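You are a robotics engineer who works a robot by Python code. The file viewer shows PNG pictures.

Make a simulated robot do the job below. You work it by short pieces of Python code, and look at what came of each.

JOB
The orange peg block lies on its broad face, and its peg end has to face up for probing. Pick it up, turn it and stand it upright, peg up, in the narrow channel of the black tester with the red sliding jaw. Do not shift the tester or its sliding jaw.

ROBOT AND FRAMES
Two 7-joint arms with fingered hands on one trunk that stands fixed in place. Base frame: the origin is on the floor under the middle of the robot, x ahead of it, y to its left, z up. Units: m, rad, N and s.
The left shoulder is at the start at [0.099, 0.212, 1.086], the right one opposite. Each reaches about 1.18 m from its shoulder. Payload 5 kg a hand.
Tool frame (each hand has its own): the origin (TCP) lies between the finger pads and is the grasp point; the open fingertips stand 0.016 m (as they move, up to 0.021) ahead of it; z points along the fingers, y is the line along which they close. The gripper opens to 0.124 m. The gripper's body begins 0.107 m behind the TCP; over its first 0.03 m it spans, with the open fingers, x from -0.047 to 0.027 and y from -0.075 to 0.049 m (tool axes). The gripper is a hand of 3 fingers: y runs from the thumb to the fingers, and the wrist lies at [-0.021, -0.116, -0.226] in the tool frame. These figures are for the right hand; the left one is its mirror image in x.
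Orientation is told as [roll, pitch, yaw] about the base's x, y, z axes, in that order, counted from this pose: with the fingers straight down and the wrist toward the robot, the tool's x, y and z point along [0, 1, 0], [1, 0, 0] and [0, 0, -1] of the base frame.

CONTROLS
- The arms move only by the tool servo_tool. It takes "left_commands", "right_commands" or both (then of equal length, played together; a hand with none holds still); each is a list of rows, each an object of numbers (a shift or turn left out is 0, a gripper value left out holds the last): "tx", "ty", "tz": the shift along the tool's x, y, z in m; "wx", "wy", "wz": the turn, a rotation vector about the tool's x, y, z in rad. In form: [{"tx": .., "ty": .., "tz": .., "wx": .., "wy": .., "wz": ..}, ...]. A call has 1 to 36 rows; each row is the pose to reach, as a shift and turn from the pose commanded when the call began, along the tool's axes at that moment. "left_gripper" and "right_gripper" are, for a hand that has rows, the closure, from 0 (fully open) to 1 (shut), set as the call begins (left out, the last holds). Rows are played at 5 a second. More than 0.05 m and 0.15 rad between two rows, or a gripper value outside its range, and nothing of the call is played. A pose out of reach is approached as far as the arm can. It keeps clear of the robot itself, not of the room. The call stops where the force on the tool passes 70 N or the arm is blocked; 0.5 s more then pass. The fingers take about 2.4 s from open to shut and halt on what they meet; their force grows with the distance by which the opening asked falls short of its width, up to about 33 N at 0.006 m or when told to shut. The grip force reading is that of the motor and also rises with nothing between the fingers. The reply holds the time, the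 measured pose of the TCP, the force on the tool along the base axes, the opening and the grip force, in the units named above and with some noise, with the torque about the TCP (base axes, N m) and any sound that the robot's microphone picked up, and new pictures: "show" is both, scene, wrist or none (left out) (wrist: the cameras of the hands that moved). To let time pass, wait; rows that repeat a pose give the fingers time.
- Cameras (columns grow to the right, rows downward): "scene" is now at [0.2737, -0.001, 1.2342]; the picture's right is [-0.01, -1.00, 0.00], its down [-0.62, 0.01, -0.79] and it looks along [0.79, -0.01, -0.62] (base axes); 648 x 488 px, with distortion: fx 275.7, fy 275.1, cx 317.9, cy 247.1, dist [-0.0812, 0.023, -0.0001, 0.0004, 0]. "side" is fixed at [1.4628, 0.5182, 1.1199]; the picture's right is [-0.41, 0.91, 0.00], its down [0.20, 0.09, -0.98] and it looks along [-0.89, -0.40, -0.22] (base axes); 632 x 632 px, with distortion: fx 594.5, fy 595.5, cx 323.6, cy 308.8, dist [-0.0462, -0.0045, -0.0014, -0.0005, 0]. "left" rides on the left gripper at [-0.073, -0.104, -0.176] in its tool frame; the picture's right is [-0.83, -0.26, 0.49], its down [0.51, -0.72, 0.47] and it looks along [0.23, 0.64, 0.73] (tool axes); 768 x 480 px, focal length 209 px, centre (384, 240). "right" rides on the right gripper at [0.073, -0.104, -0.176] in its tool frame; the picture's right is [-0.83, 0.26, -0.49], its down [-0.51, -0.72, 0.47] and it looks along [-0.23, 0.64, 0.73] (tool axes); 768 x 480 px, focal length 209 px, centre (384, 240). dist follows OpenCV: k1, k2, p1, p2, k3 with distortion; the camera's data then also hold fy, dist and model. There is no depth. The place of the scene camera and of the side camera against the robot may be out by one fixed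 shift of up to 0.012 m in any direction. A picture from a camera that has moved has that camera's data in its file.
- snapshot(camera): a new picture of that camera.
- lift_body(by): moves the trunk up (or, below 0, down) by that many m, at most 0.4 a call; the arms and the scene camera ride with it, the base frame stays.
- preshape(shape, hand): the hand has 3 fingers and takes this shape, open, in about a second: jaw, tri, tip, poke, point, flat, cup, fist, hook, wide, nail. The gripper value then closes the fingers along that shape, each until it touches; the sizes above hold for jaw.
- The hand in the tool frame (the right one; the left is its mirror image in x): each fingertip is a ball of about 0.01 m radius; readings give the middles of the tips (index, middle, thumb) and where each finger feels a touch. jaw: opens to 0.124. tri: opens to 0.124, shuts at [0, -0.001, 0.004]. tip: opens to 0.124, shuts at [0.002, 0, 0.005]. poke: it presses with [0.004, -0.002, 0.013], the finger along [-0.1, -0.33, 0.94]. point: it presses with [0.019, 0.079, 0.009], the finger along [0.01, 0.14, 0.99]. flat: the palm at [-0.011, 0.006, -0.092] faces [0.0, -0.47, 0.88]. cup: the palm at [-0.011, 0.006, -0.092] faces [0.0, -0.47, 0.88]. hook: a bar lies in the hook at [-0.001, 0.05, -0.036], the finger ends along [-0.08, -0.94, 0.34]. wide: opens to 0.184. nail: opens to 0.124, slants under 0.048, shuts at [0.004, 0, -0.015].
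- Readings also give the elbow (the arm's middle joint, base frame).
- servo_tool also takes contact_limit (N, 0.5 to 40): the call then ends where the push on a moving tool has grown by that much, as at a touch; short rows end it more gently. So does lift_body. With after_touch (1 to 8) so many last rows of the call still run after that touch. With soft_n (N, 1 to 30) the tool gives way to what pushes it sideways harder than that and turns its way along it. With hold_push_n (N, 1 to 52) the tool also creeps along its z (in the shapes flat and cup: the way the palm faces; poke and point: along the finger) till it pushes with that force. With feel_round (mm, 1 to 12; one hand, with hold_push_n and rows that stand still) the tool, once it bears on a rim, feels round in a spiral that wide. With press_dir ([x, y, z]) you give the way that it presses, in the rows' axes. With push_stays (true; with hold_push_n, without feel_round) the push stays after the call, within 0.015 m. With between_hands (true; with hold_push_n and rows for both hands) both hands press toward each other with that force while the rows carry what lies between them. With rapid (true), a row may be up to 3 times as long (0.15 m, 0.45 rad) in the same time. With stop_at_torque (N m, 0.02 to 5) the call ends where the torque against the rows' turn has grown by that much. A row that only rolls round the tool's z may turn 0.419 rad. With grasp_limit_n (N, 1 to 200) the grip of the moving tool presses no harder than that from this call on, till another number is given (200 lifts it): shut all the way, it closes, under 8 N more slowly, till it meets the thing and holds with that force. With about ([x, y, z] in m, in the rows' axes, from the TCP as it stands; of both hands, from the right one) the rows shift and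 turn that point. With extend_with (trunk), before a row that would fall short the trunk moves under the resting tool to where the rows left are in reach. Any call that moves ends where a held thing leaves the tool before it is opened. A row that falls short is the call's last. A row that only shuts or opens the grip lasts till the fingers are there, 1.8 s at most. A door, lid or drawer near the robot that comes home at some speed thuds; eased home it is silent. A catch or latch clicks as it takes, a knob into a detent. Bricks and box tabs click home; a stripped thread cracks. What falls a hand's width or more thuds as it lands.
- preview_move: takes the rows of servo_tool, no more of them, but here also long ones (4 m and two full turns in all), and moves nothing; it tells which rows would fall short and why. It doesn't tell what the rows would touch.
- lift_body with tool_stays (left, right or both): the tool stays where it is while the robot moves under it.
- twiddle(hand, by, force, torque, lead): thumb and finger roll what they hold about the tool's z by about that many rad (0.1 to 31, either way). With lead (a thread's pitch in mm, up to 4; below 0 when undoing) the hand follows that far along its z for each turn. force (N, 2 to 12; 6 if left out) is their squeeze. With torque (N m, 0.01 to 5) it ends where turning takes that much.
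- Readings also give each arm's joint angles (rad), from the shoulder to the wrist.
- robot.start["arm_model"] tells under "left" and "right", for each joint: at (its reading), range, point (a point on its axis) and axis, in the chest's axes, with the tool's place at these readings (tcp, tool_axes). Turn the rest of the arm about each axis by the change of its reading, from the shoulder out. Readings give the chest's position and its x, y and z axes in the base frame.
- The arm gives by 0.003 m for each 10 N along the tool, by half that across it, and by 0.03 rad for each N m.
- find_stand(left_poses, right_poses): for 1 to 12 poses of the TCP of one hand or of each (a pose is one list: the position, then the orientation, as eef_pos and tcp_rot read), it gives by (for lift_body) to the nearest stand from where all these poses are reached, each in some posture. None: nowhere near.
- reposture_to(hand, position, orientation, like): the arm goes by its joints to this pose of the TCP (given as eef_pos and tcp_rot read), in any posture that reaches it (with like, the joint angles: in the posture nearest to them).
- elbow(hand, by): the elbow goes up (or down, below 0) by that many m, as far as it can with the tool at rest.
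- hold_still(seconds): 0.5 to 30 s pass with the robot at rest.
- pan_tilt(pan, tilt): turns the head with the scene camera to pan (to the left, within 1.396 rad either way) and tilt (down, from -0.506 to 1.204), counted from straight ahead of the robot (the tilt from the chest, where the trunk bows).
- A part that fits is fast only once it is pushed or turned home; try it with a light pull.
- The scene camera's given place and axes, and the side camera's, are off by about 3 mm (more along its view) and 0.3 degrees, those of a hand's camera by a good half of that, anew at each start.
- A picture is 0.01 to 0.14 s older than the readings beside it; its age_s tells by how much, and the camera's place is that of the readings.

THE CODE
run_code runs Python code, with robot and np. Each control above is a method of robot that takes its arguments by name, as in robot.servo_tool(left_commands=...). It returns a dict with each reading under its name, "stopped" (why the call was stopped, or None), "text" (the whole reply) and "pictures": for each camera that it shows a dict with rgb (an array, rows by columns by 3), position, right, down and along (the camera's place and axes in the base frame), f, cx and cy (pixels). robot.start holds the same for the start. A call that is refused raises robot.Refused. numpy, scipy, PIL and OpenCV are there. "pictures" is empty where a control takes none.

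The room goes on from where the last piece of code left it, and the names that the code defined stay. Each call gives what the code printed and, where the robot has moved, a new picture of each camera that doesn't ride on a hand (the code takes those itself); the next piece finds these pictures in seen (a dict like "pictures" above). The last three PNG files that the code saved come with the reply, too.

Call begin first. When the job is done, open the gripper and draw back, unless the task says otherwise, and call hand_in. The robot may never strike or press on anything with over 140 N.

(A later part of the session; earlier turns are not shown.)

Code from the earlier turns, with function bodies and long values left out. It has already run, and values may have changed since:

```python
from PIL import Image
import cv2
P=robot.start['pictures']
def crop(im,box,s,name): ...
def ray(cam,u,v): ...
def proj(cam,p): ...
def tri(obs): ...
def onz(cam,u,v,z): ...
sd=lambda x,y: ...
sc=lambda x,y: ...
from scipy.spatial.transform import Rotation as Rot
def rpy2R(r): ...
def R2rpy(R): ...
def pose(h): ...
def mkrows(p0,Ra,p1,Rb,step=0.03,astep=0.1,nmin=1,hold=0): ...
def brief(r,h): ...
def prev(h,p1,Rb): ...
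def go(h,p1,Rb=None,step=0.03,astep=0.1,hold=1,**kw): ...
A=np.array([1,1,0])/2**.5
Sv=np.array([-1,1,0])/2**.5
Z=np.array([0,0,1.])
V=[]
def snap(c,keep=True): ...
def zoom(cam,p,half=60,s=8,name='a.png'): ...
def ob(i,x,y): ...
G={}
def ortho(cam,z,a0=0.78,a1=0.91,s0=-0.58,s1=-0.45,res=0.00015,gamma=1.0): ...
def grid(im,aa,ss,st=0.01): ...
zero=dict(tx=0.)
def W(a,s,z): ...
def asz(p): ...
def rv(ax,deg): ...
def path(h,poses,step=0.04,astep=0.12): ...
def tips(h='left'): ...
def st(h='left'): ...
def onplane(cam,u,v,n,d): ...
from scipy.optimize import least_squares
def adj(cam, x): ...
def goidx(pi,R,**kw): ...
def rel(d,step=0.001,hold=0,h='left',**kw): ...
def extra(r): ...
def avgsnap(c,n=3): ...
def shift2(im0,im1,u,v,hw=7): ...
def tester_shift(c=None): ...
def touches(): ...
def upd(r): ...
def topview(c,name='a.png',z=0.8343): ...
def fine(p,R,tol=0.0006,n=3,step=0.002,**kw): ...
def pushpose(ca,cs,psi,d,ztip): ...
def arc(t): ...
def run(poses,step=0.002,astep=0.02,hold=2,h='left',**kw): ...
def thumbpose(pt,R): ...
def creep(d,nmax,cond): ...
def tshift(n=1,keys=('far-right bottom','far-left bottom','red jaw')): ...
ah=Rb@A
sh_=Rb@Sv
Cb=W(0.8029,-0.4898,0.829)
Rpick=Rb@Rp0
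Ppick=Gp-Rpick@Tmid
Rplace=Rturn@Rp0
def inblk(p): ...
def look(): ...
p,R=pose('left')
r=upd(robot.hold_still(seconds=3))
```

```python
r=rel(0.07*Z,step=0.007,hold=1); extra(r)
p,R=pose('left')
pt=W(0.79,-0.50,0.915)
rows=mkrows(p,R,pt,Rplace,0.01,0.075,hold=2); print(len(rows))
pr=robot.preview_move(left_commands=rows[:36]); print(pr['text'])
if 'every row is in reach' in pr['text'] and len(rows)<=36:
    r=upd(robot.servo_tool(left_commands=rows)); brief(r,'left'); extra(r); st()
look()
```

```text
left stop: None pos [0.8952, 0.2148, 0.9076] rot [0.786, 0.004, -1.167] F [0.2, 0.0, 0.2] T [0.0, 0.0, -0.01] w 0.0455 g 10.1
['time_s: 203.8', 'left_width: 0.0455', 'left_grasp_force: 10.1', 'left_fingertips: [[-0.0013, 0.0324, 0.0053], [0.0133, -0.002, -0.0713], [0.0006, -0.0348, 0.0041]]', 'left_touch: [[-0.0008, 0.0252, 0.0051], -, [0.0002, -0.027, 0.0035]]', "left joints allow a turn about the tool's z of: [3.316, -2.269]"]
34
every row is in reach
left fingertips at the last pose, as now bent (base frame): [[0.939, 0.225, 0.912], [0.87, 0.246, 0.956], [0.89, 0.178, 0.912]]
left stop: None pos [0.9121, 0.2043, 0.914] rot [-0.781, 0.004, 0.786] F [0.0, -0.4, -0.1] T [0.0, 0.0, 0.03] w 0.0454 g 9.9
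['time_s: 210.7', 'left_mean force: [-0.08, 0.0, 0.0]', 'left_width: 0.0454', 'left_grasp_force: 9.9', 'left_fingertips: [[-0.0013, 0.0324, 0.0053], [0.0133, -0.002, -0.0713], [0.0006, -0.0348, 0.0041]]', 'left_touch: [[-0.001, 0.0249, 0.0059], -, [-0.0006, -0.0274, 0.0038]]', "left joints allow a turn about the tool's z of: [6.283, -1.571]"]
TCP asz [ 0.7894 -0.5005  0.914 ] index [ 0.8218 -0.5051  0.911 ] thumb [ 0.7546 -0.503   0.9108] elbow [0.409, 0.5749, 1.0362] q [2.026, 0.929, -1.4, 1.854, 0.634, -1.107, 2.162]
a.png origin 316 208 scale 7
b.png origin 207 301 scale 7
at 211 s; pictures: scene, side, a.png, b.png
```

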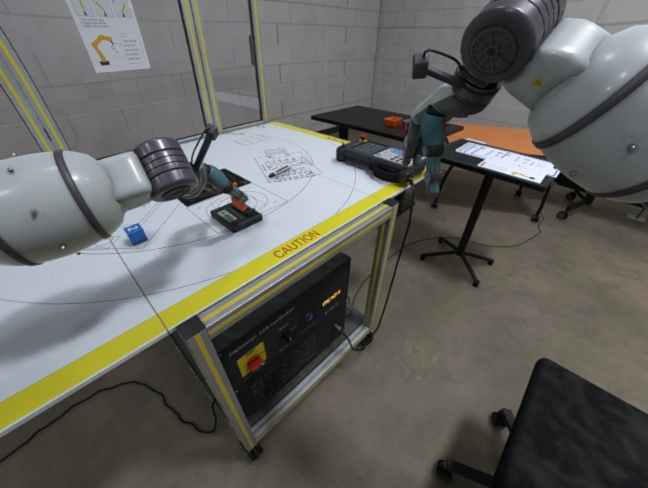

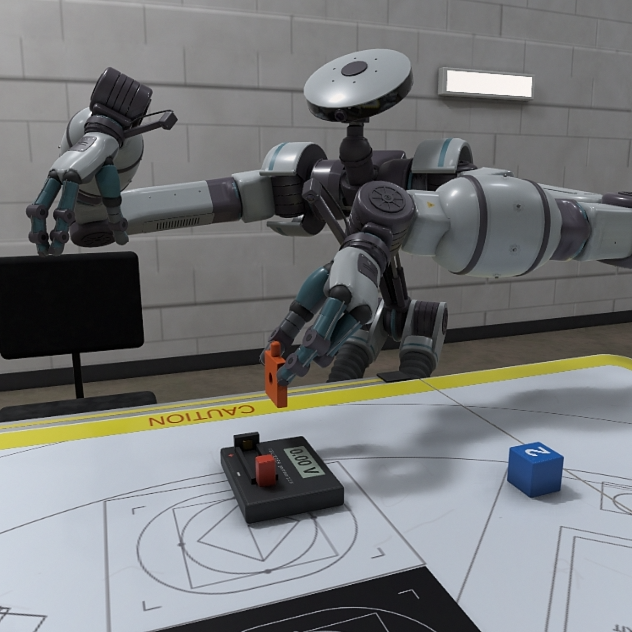

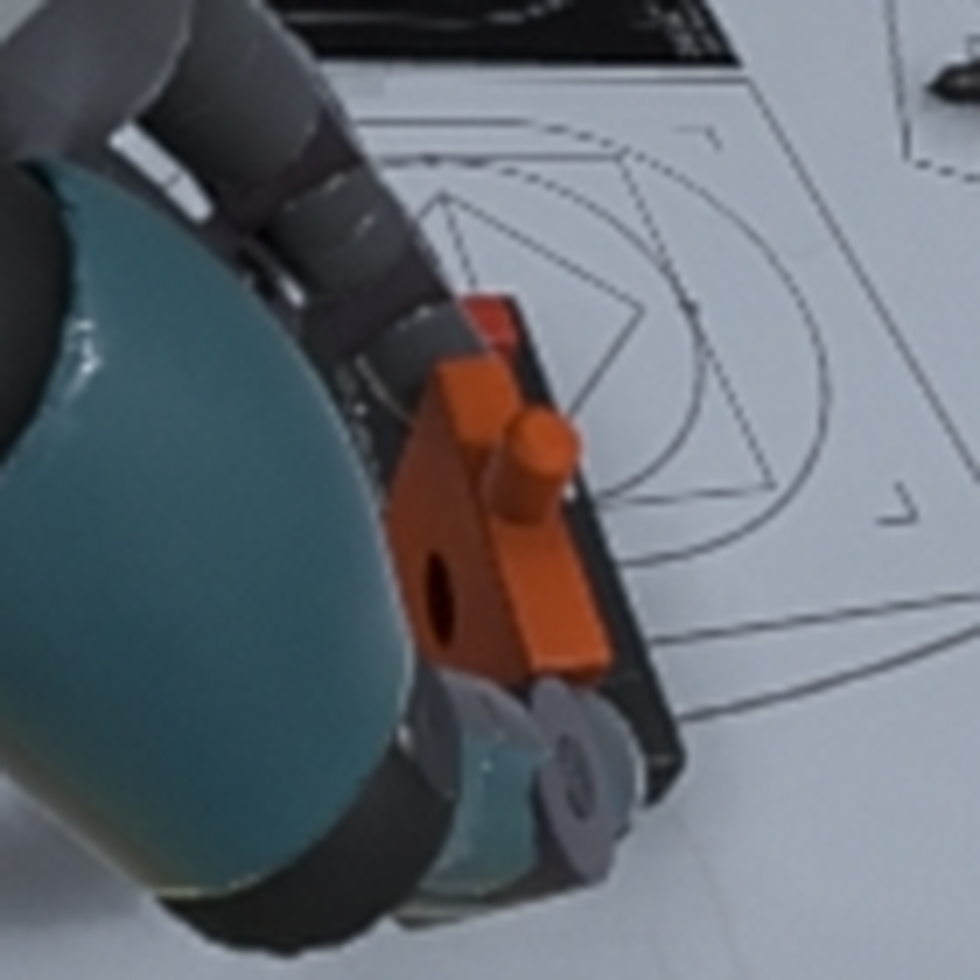

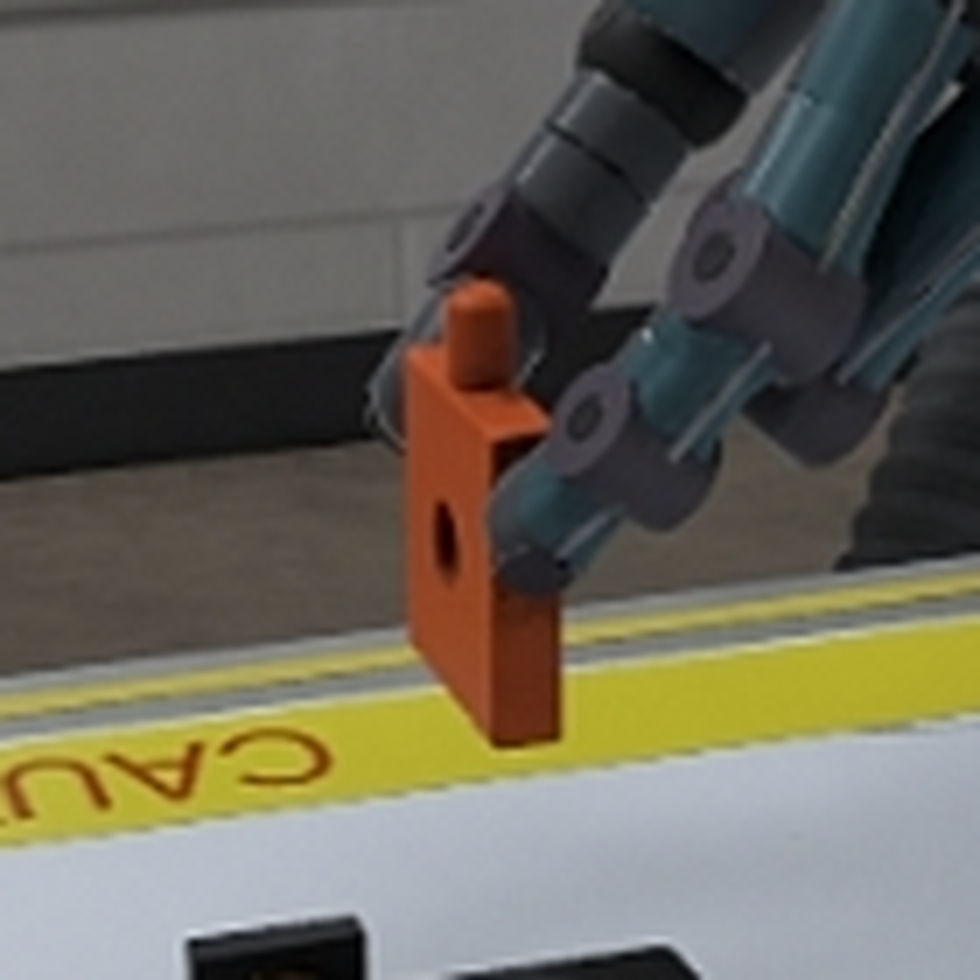

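```python
# side-camera offset from start picture vs. hand-camera points
ref=[(W(0.8551,-0.4917,0.8343),(643,251)),(W(0.8807,-0.466,0.8343),(832,293)),(W(0.8807,-0.5175,0.8343),(546,345)),(W(0.829,-0.5175,0.8343),(463,217)),(W(0.829,-0.466,0.8343),(727,177)),
     (G['plus'],(187,271)),(G['minus'],(232,382)),(W(0.7982,-0.558,0.8395),(205,150)),(W(0.7982,-0.531,0.8395),(349,131))]
def sidec(c,x): q=dict(c); q['position']=np.array(c['position'])+x; return q
def f(x):
    c=sidec(P['side'],x); return np.r_[np.concatenate([proj(c,p)[0]-np.array(sd(*uv)[1:]) for p,uv in ref]),x/0.012*0.5]
s_=least_squares(f,np.zeros(3)); XS=s_.x; print(XS,s_.fun.round(2))
HW=0.02575; HT=0.0051
def blockpts(c,Rk):  # axes: width (along channel), thickness, up
    return lambda u,v,w: c+Rk@np.array([u,v,w])
Rk0=np.column_stack([A,Sv,Z])
def fitblock(obs,c0):
    def f(x):
        Rk=Rk0@Rot.from_rotvec(x[3:]).as_matrix(); c=c0+Rk0@x[:3]
        return np.concatenate([proj(cam,c+Rk@np.array(m))[0]-np.array(uv) for cam,m,uv in obs])
    s=least_squares(f,np.zeros(6)); x=s.x
    print('resid',s.fun.round(2)); c=c0+Rk0@x[:3]; Rk=Rk0@Rot.from_rotvec(x[3:]).as_matrix()
    print('centre',asz(c),'rot about a,s,z (deg)',np.degrees(x[3:])); return c,Rk
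cl=V[-1]; cs=sidec(avgsnap('side'),XS)
L=lambda x,y:(316+x/7-.5,208+y/7-.5); Sd=lambda x,y:(207+x/7-.5,301+y/7-.5)
obs=[(cl,(HW,HT,HW),L(438,362)),(cl,(HW,-HT,HW),L(502,355)),(cl,(-HW,HT,HW),L(531,668)),(cl,(-HW,-HT,HW),L(612,662)),(cl,(0,HT,0),L(439,598)),(cl,(HW,HT,-HW),L(386,512)),
     (cs,(-HW,-HT,HW),Sd(405,347)),(cs,(-HW,-HT,-HW),Sd(410,640)),(cs,(HW,-HT,-HW),Sd(495,748)),(cs,(HW,HT,-HW),Sd(561,739)),(cs,(HW,-HT,HW),Sd(492,441)),(cs,(0,-HT,0),Sd(446,541))]
c0=tips()[[0,2]].mean(0)-0.016*Z
cB,RB=fitblock(obs,c0)
print('left only'); fitblock(obs[:6],c0); print('side only'); fitblock(obs[6:],c0)
print(asz(c0))
```

```text
[ 0.0088 -0.005  -0.0009] [ 0.06  0.67  0.12  0.2   0.19 -0.17 -0.29 -0.13  0.31 -0.58  0.12 -0.48  0.39 -0.61 -0.37  0.74 -0.61  0.39  0.37 -0.21 -0.04]
resid [ 1.05 -0.95  0.98 -0.73  1.2   0.67 -0.02 -0.15  2.17 -0.92  0.83  2.87  1.88  0.2   0.49  1.18  0.53  0.38  0.09  0.85  1.86 -1.54  1.61  0.42]
centre [ 0.7913 -0.5056  0.8977] rot about a,s,z (deg) [-2.6243 -1.5403 -0.2158]
left only
resid [ 0.2  -0.26 -0.19 -0.19  0.57  0.97 -1.19 -0.02  1.18 -1.69 -0.58  1.17]
centre [ 0.796  -0.5072  0.8912] rot about a,s,z (deg) [-2.0484 -4.3311  1.4584]
side only
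resid [-0.19  0.08 -0.02 -0.26  0.24  0.06 -0.41  0.12 -0.05 -0.28  0.42  0.28]
centre [ 0.78   -0.5039  0.8942] rot about a,s,z (deg) [-0.0044  0.5134  0.4059]
[ 0.7882 -0.504   0.8949]
at 211 s; pictures: none, as the robot has not moved
```

```python
p,R=pose('left')
cB=W(0.7890,-0.5048,0.8955); RB=Rk0.copy()
cH=R.T@(cB-p); RH=R.T@RB      # block in tool frame
def blk():
    p,R=pose('left'); return p+R@cH,R@RH
def toolfor(c,Rk=Rk0):
    R=Rk@RH.T; return np.array(c)-R@cH,R
def overlay(cam,center,name,half=55,s=9,extra_lines=True,bp=None):
    u,v=proj(cam,center)[0]; x0,y0=int(round(u-half)),int(round(v-half))
    I=np.array(Image.fromarray(cam['rgb']).crop((x0,y0,x0+2*half,y0+2*half)).resize((2*half*s,)*2,Image.LANCZOS))
    I=(255*(I/255.)**0.75).astype(np.uint8)
    def ln(a,b,col):
        q=(proj(cam,np.array([a,b]))-[x0,y0]+.5)*s; cv2.line(I,tuple(q[0].round().astype(int)),tuple(q[1].round().astype(int)),col,1,cv2.LINE_AA)
    c,Rk=bp or blk(); import itertools
    Cn=list(itertools.product([-1,1],repeat=3))
    for i,j in itertools.combinations(Cn,2):
        if sum(a!=b for a,b in zip(i,j))==1: ln(c+Rk@(np.array(i)*[HW,HT,HW]),c+Rk@(np.array(j)*[HW,HT,HW]),(0,255,255))
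    ln(c+Rk@[0,0,HW],c+Rk@[0,0,HW+0.016],(0,255,255))
    if extra_lines:
        for s_ in (-0.5359,-0.5539): ln(W(0.806,s_,0.828),W(0.88,s_,0.828),(0,255,0))
    Image.fromarray(I).save(name)
AC,SC=0.8400,-0.5449
ZC=0.8237+HW
r=run([toolfor(W(0.815,-0.525,ZC+0.05)),toolfor(W(AC,SC,ZC+0.04))],step=0.006,hold=2)
r=run([toolfor(W(AC,SC,ZC+0.02))],step=0.003,hold=4,contact_limit=1.0); print(asz(blk()[0])); st()
cl=snap('left'); cs=sidec(avgsnap('side'),XS)
overlay(cl,blk()[0],'a.png'); overlay(cs,blk()[0]-0.01*Z,'b.png')
```

```text
left stop: None pos [0.9786, 0.2128, 0.9085] rot [-0.782, 0.002, 0.785] F [-0.4, 0.4, -1.0] T [0.03, -0.01, -0.03] w 0.0454 g 9.9
left stop: None pos [0.9756, 0.2121, 0.889] rot [-0.784, 0.002, 0.786] F [0.0, 0.3, 0.4] T [0.03, 0.01, -0.03] w 0.0454 g 9.6
[ 0.8395 -0.5442  0.8705]
TCP asz [ 0.8398 -0.5399  0.889 ] index [ 0.8722 -0.5445  0.8861] thumb [ 0.805  -0.5424  0.8857] elbow [0.4362, 0.5443, 1.0253] q [2.007, 0.845, -1.41, 1.658, 0.634, -1.004, 2.101]
at 216 s; pictures: scene, side, a.png, b.png
```

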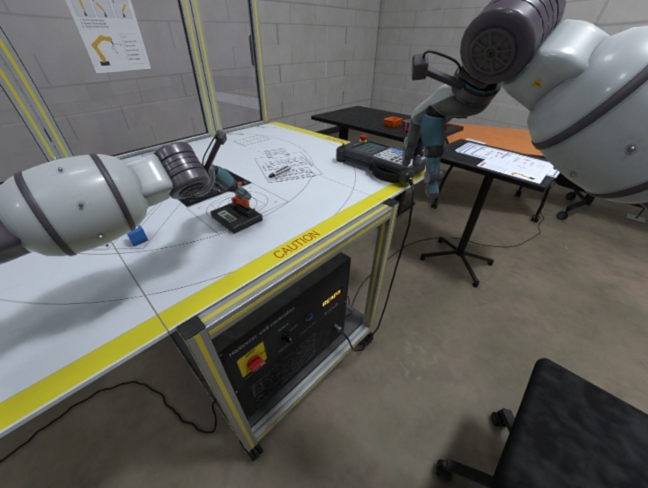

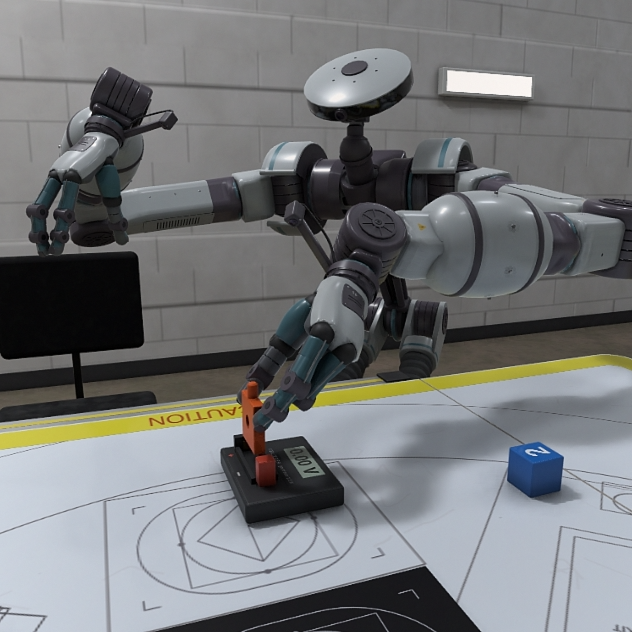

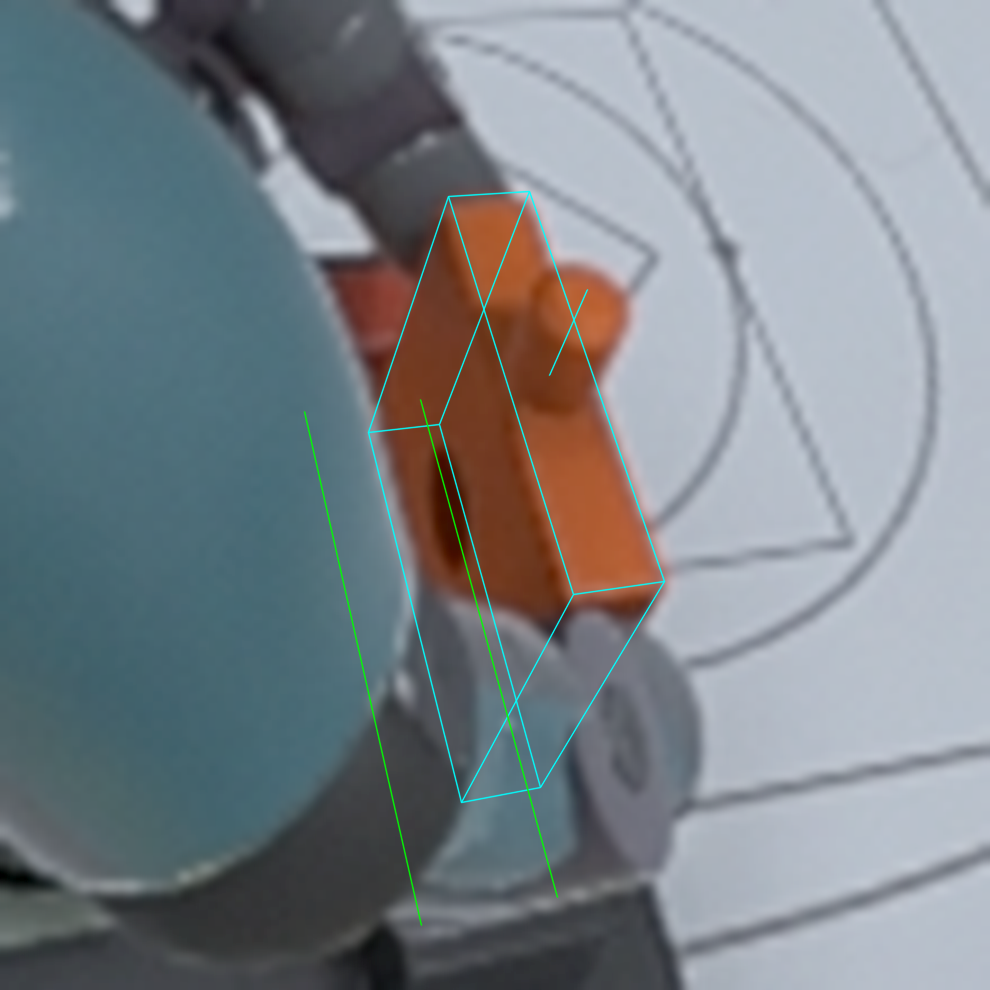

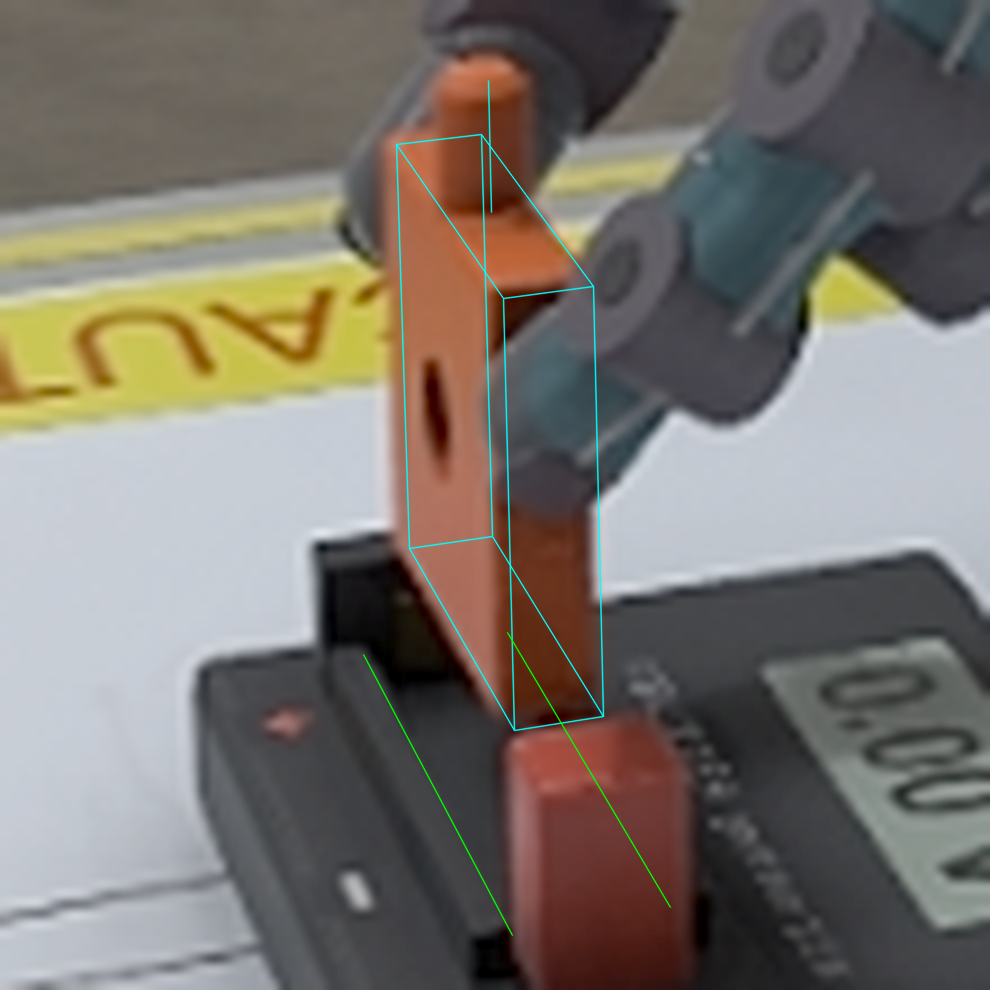

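```python
p,R=pose('left'); cH=cH+R.T@W(-0.0012,-0.0006,0.0003)
AC=0.8410
r=run([toolfor(W(AC,SC,ZC+0.008))],step=0.0015,hold=4,contact_limit=1.0); print(asz(blk()[0])); st(); extra(r)
cl=snap('left'); cs=sidec(avgsnap('side'),XS)
overlay(cl,blk()[0],'a.png'); overlay(cs,blk()[0]-0.005*Z,'b.png')
```

```text
left stop: None pos [0.977, 0.2138, 0.8756] rot [-0.778, 0.007, 0.786] F [0.6, 0.2, -0.8] T [0.03, 0.02, 0.01] w 0.0453 g 10.3
[ 0.8404 -0.5445  0.8574]
TCP asz [ 0.842  -0.5397  0.8756] index [ 0.8733 -0.543   0.8715] thumb [ 0.8072 -0.5421  0.8725] elbow [0.4373, 0.5405, 1.02] q [1.99, 0.84, -1.408, 1.642, 0.63, -0.991, 2.096]
['time_s: 219.0', 'left_mean force: [-0.04, -0.08, -0.28]', 'left_width: 0.0453', 'left_grasp_force: 10.3', 'left_fingertips: [[0.0003, 0.0313, 0.0051], [0.0133, -0.002, -0.0713], [0.0006, -0.0348, 0.0041]]', 'left_touch: [[0.0002, 0.0244, 0.0046], -, [0.0, -0.0278, 0.0041]]', "left joints allow a turn about the tool's z of: [6.283, -1.745]"]
at 219 s; pictures: scene, side, a.png, b.png
```

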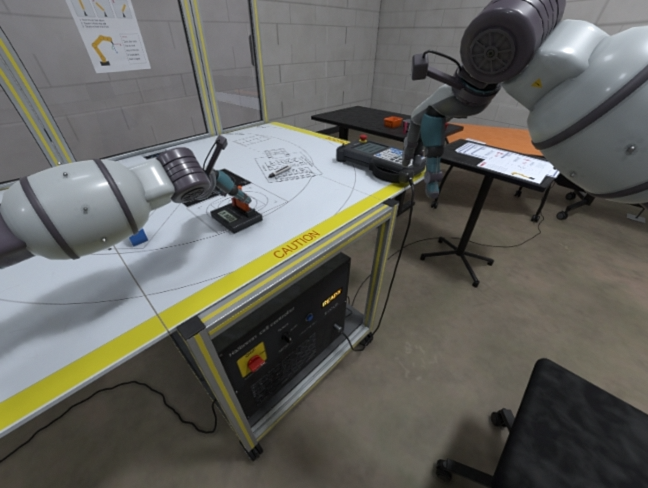

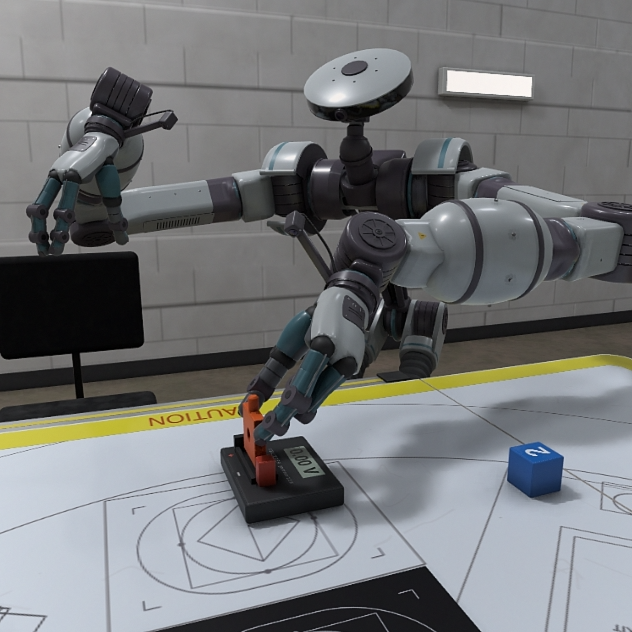

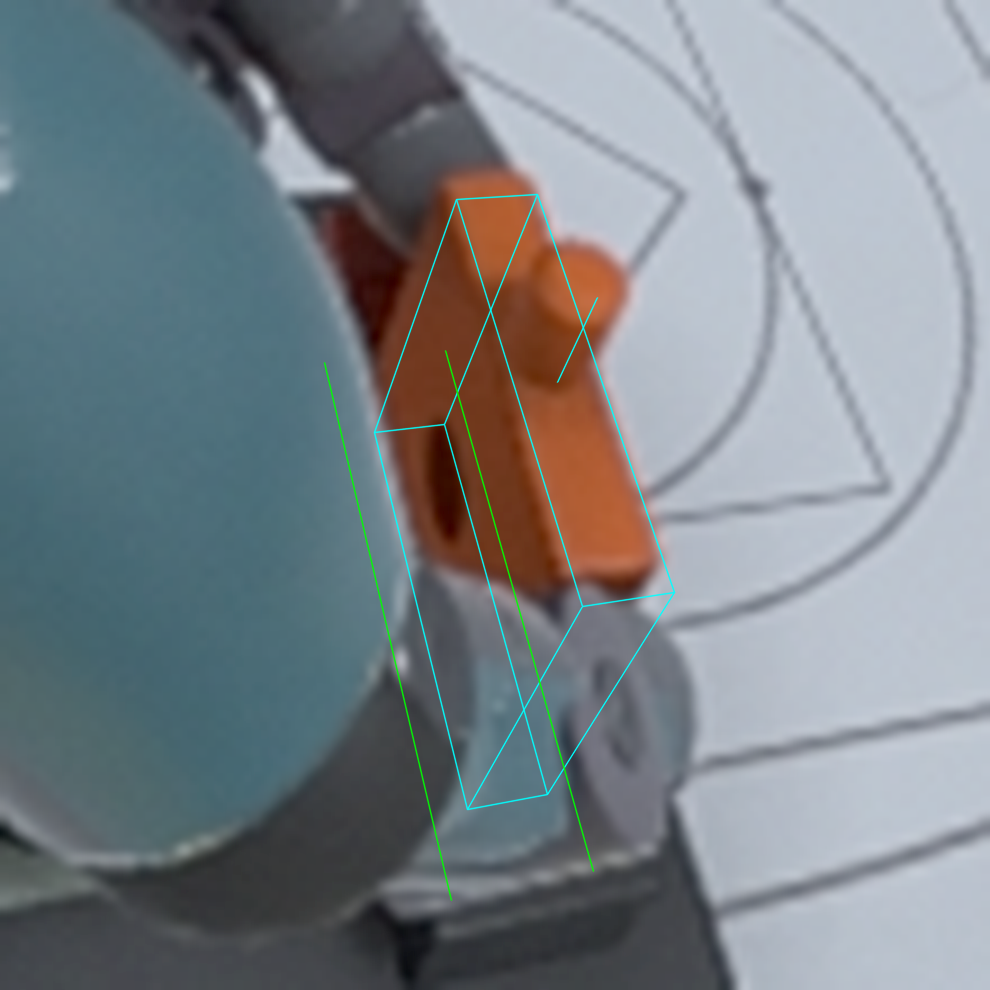

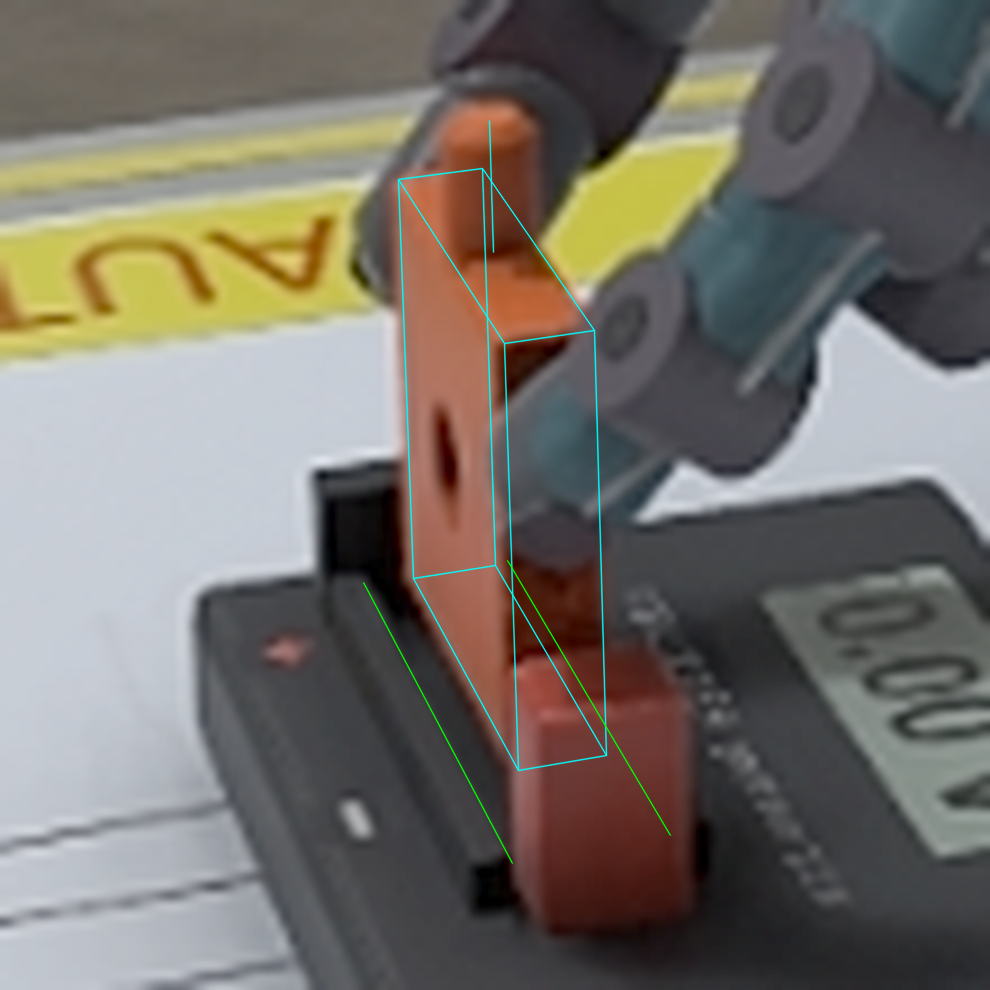

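```python
r=rel(-0.0115*Z,step=0.0004,hold=2,contact_limit=0.8); print(asz(blk()[0]),'expected z',ZC); st(); extra(r)
cl=snap('left'); cs=sidec(avgsnap('side'),XS)
overlay(cl,blk()[0],'a.png'); overlay(cs,blk()[0]-0.003*Z,'b.png'); print(tshift(2,('far-right bottom','far-left bottom','minus','plus')).round(1).tolist())
```

```text
left stop: stopped in row 28 (left hand): the force on the tool changed by as much as was asked; the commanded pose now lies on the row's line, as far along as the tool got pos [0.9768, 0.2142, 0.8657] rot [-0.778, 0.007, 0.786] F [0.1, 0.1, 0.4] T [-0.01, 0.02, 0.01] w 0.0453 g 10.0
[ 0.8405 -0.5441  0.8475] expected z 0.84945
TCP asz [ 0.8422 -0.5392  0.8657] index [ 0.8723 -0.5427  0.8622] thumb [ 0.806  -0.5414  0.8632] elbow [0.4371, 0.5412, 1.0184] q [1.99, 0.841, -1.426, 1.642, 0.62, -0.979, 2.114]
['time_s: 225.2', 'left_width: 0.0453', 'left_grasp_force: 10.0', 'left_fingertips: [[-0.0002, 0.0302, 0.0048], [0.0133, -0.002, -0.0713], [0.0004, -0.0361, 0.0035]]', 'left_touch: [[-0.0005, 0.025, 0.0042], -, [-0.0008, -0.0265, 0.0041]]', "left joints allow a turn about the tool's z of: [6.283, -1.745]", "stopped in row 28 (left hand): the force on the tool changed by as much as was asked; the commanded pose now lies on the row's line, as far along as the tool got"]
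[[0.8, -0.3], [-0.9, 0.0], [0.6, -0.6], [0.7, -0.1]]
at 225 s; pictures: scene, side, a.png, b.png
```

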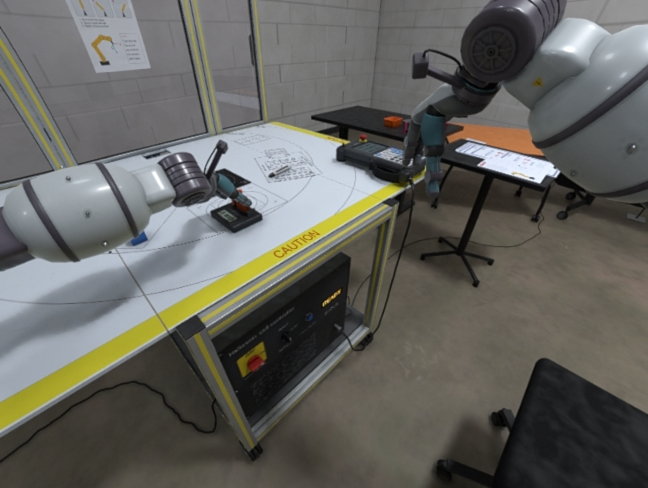

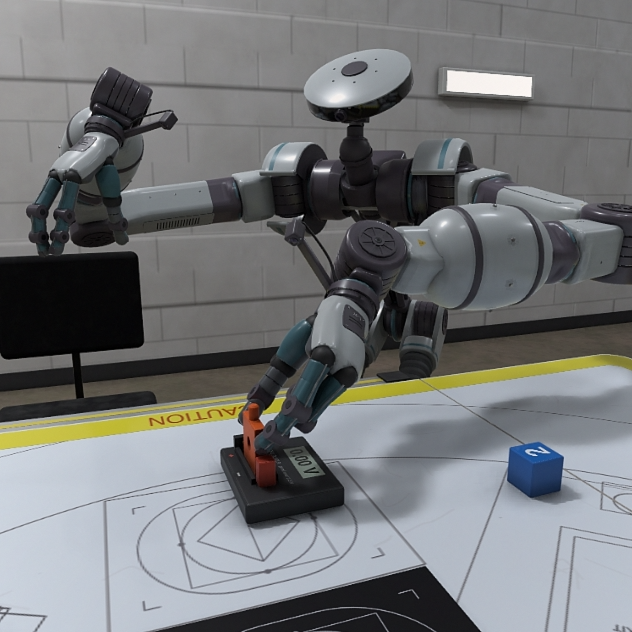

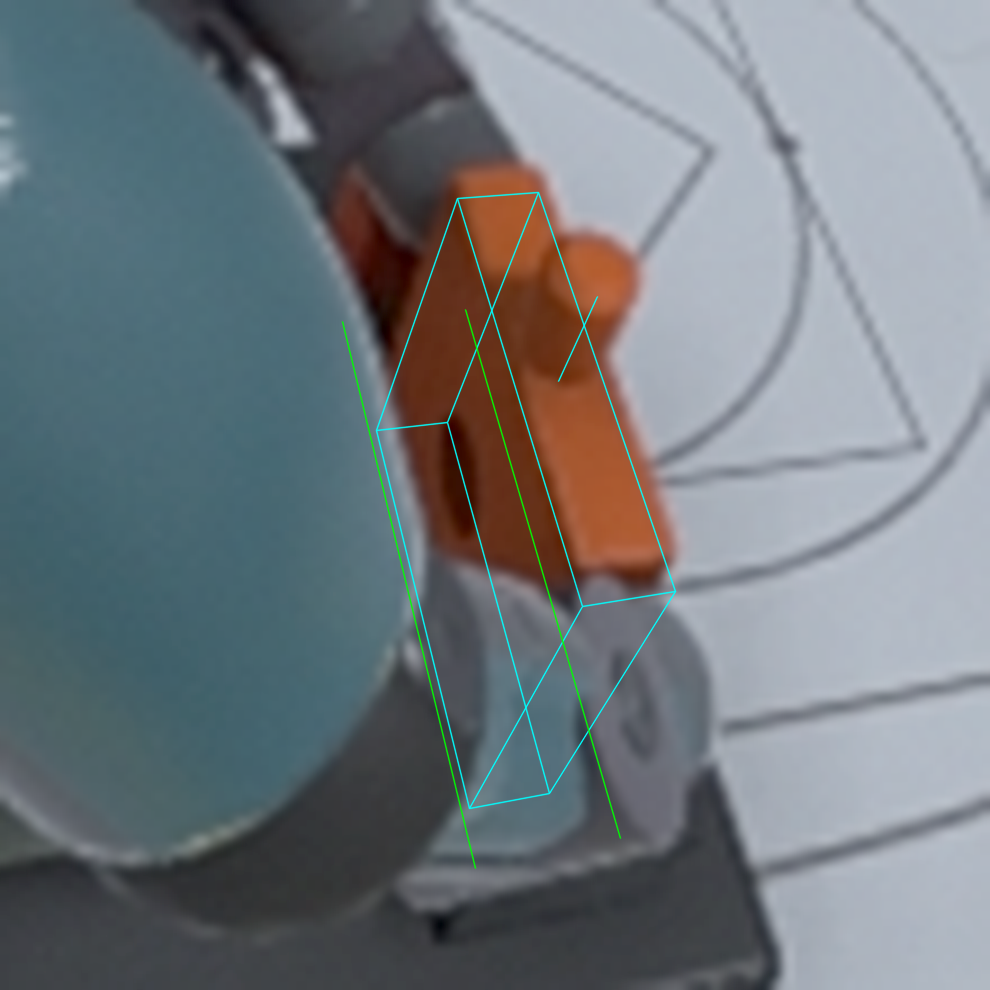

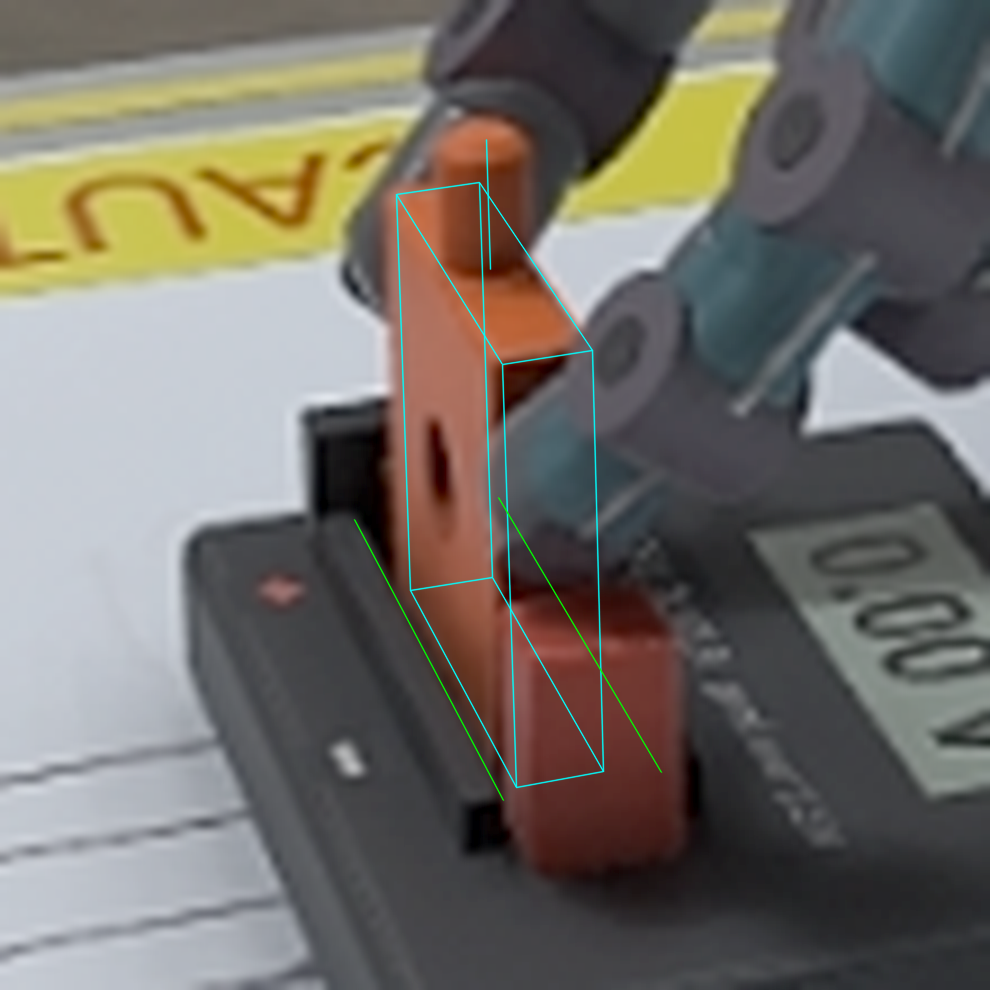

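```python
r=upd(robot.hold_still(seconds=2)); extra(r)
mf=np.array(r['left_mean force']); print('a,s,z force',asz(mf))
if np.linalg.norm(mf[:2])<0.7 and mf[2]>-0.1:
    r=upd(robot.servo_tool(left_commands=[zero]*6,left_gripper=0.54)); brief(r,'left'); extra(r); st(); touches()
cl=snap('left'); cs=sidec(avgsnap('side'),XS)
overlay(cl,blk()[0],'a.png'); overlay(cs,blk()[0]-0.003*Z,'b.png'); print(tshift(2,('far-right bottom','far-left bottom','minus','plus')).round(1).tolist())
```

```text
['time_s: 227.2', 'left_mean force: [0.06, -0.01, 0.04]', 'left_width: 0.0452', 'left_grasp_force: 10.1', 'left_fingertips: [[-0.0002, 0.0302, 0.0048], [0.0133, -0.002, -0.0713], [-0.0001, -0.0353, 0.0041]]', 'left_touch: [[-0.0005, 0.0248, 0.0048], -, [-0.0003, -0.0275, 0.0035]]']
a,s,z force [ 0.0354 -0.0495  0.04  ]
left stop: None pos [0.9769, 0.2142, 0.8657] rot [-0.778, 0.007, 0.786] F [0.8, 0.8, -0.1] T [0.0, -0.01, 0.02] w 0.0556 g 0.0
['time_s: 229.6', 'left_mean force: [-0.32, -0.38, 0.7]', 'left_width: 0.0556', 'left_grasp_force: 0.0', 'left_fingertips: [[-0.0001, 0.0374, 0.0058], [0.0133, -0.002, -0.0713], [0.0001, -0.0405, 0.0038]]', "left joints allow a turn about the tool's z of: [6.283, -1.745]"]
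TCP asz [ 0.8422 -0.5393  0.8657] index [ 0.8796 -0.5434  0.8614] thumb [ 0.8017 -0.5419  0.8632] elbow [0.4371, 0.5412, 1.0184] q [1.99, 0.841, -1.426, 1.642, 0.62, -0.979, 2.114]
touch []
[[8.3, 0.4], [5.9, 0.9], [8.9, -0.7], [9.0, -1.6]]
at 230 s; pictures: scene, side, a.png, b.png
```

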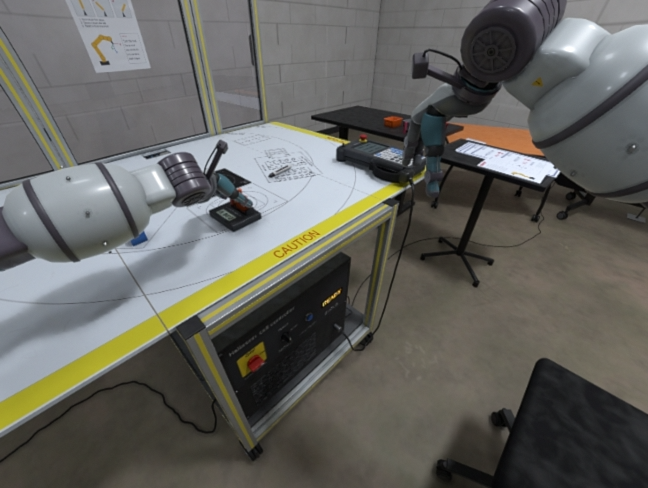

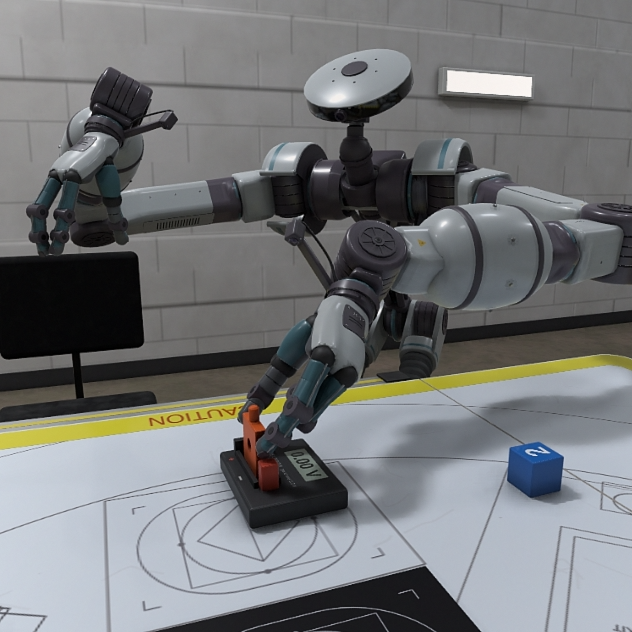

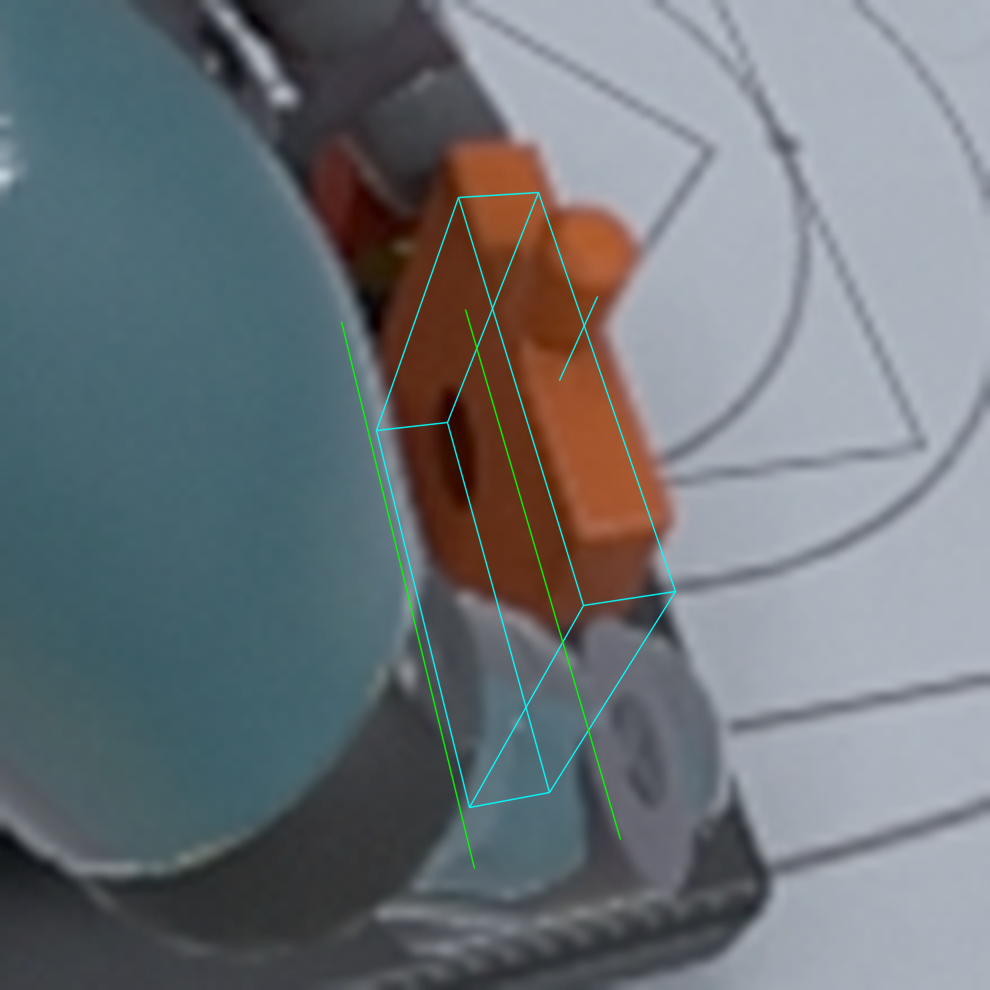

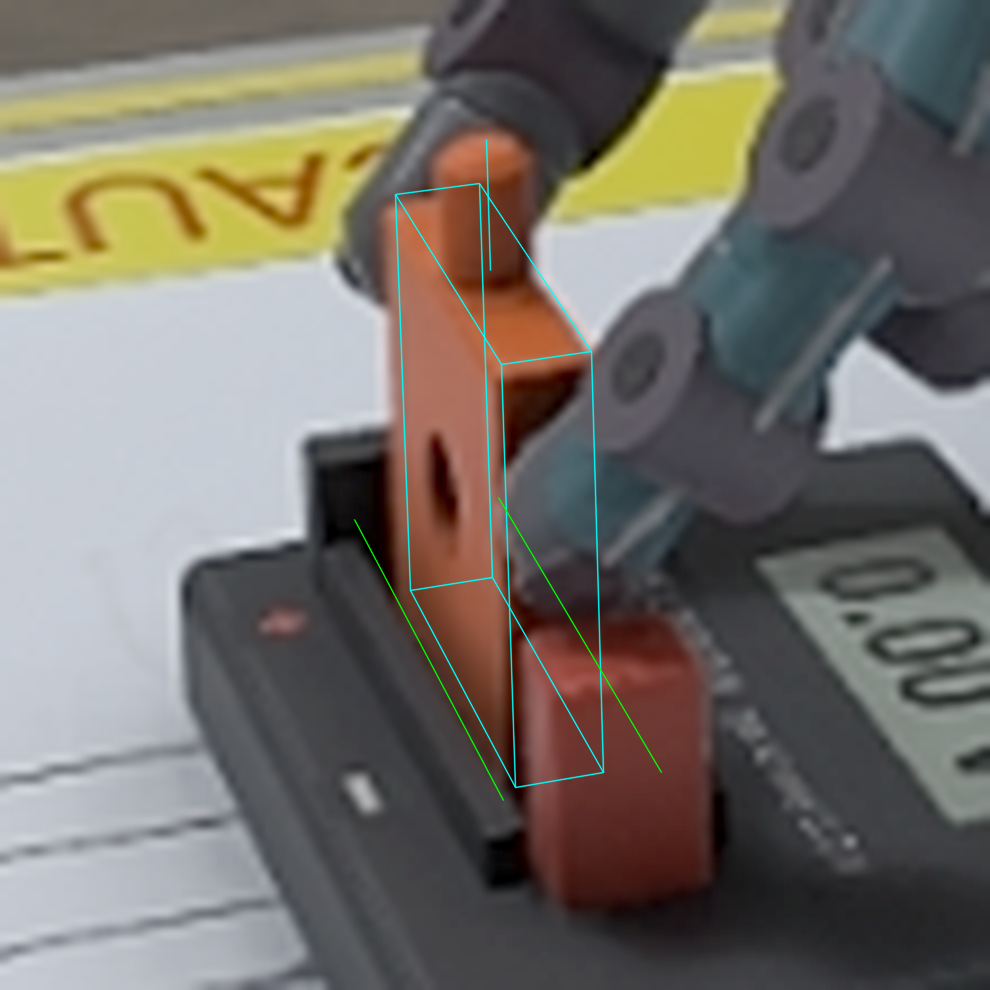

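```python
r=rel(0.006*Z,step=0.0012,hold=4); extra(r); touches()
cl=snap('left'); cs=sidec(avgsnap('side'),XS)
zoom(cl,blk()[0],55,9,'a.png'); zoom(cs,blk()[0],55,9,'b.png')
```

```text
left stop: None pos [0.9776, 0.2142, 0.8722] rot [-0.778, 0.007, 0.786] F [0.0, 0.5, -0.1] T [0.01, 0.01, -0.03] w 0.0567 g 0.1
['time_s: 231.7', 'left_mean force: [-0.24, 0.47, 0.06]', 'left_width: 0.0567', 'left_grasp_force: 0.1', 'left_fingertips: [[0.0002, 0.0382, 0.0055], [0.0133, -0.0043, -0.0562], [0.0016, -0.0401, 0.0042]]', "left joints allow a turn about the tool's z of: [6.283, -1.745]"]
touch []
a.png origin 329 239 scale 9
b.png origin 199 382 scale 9
at 232 s; pictures: scene, side, a.png, b.png
```

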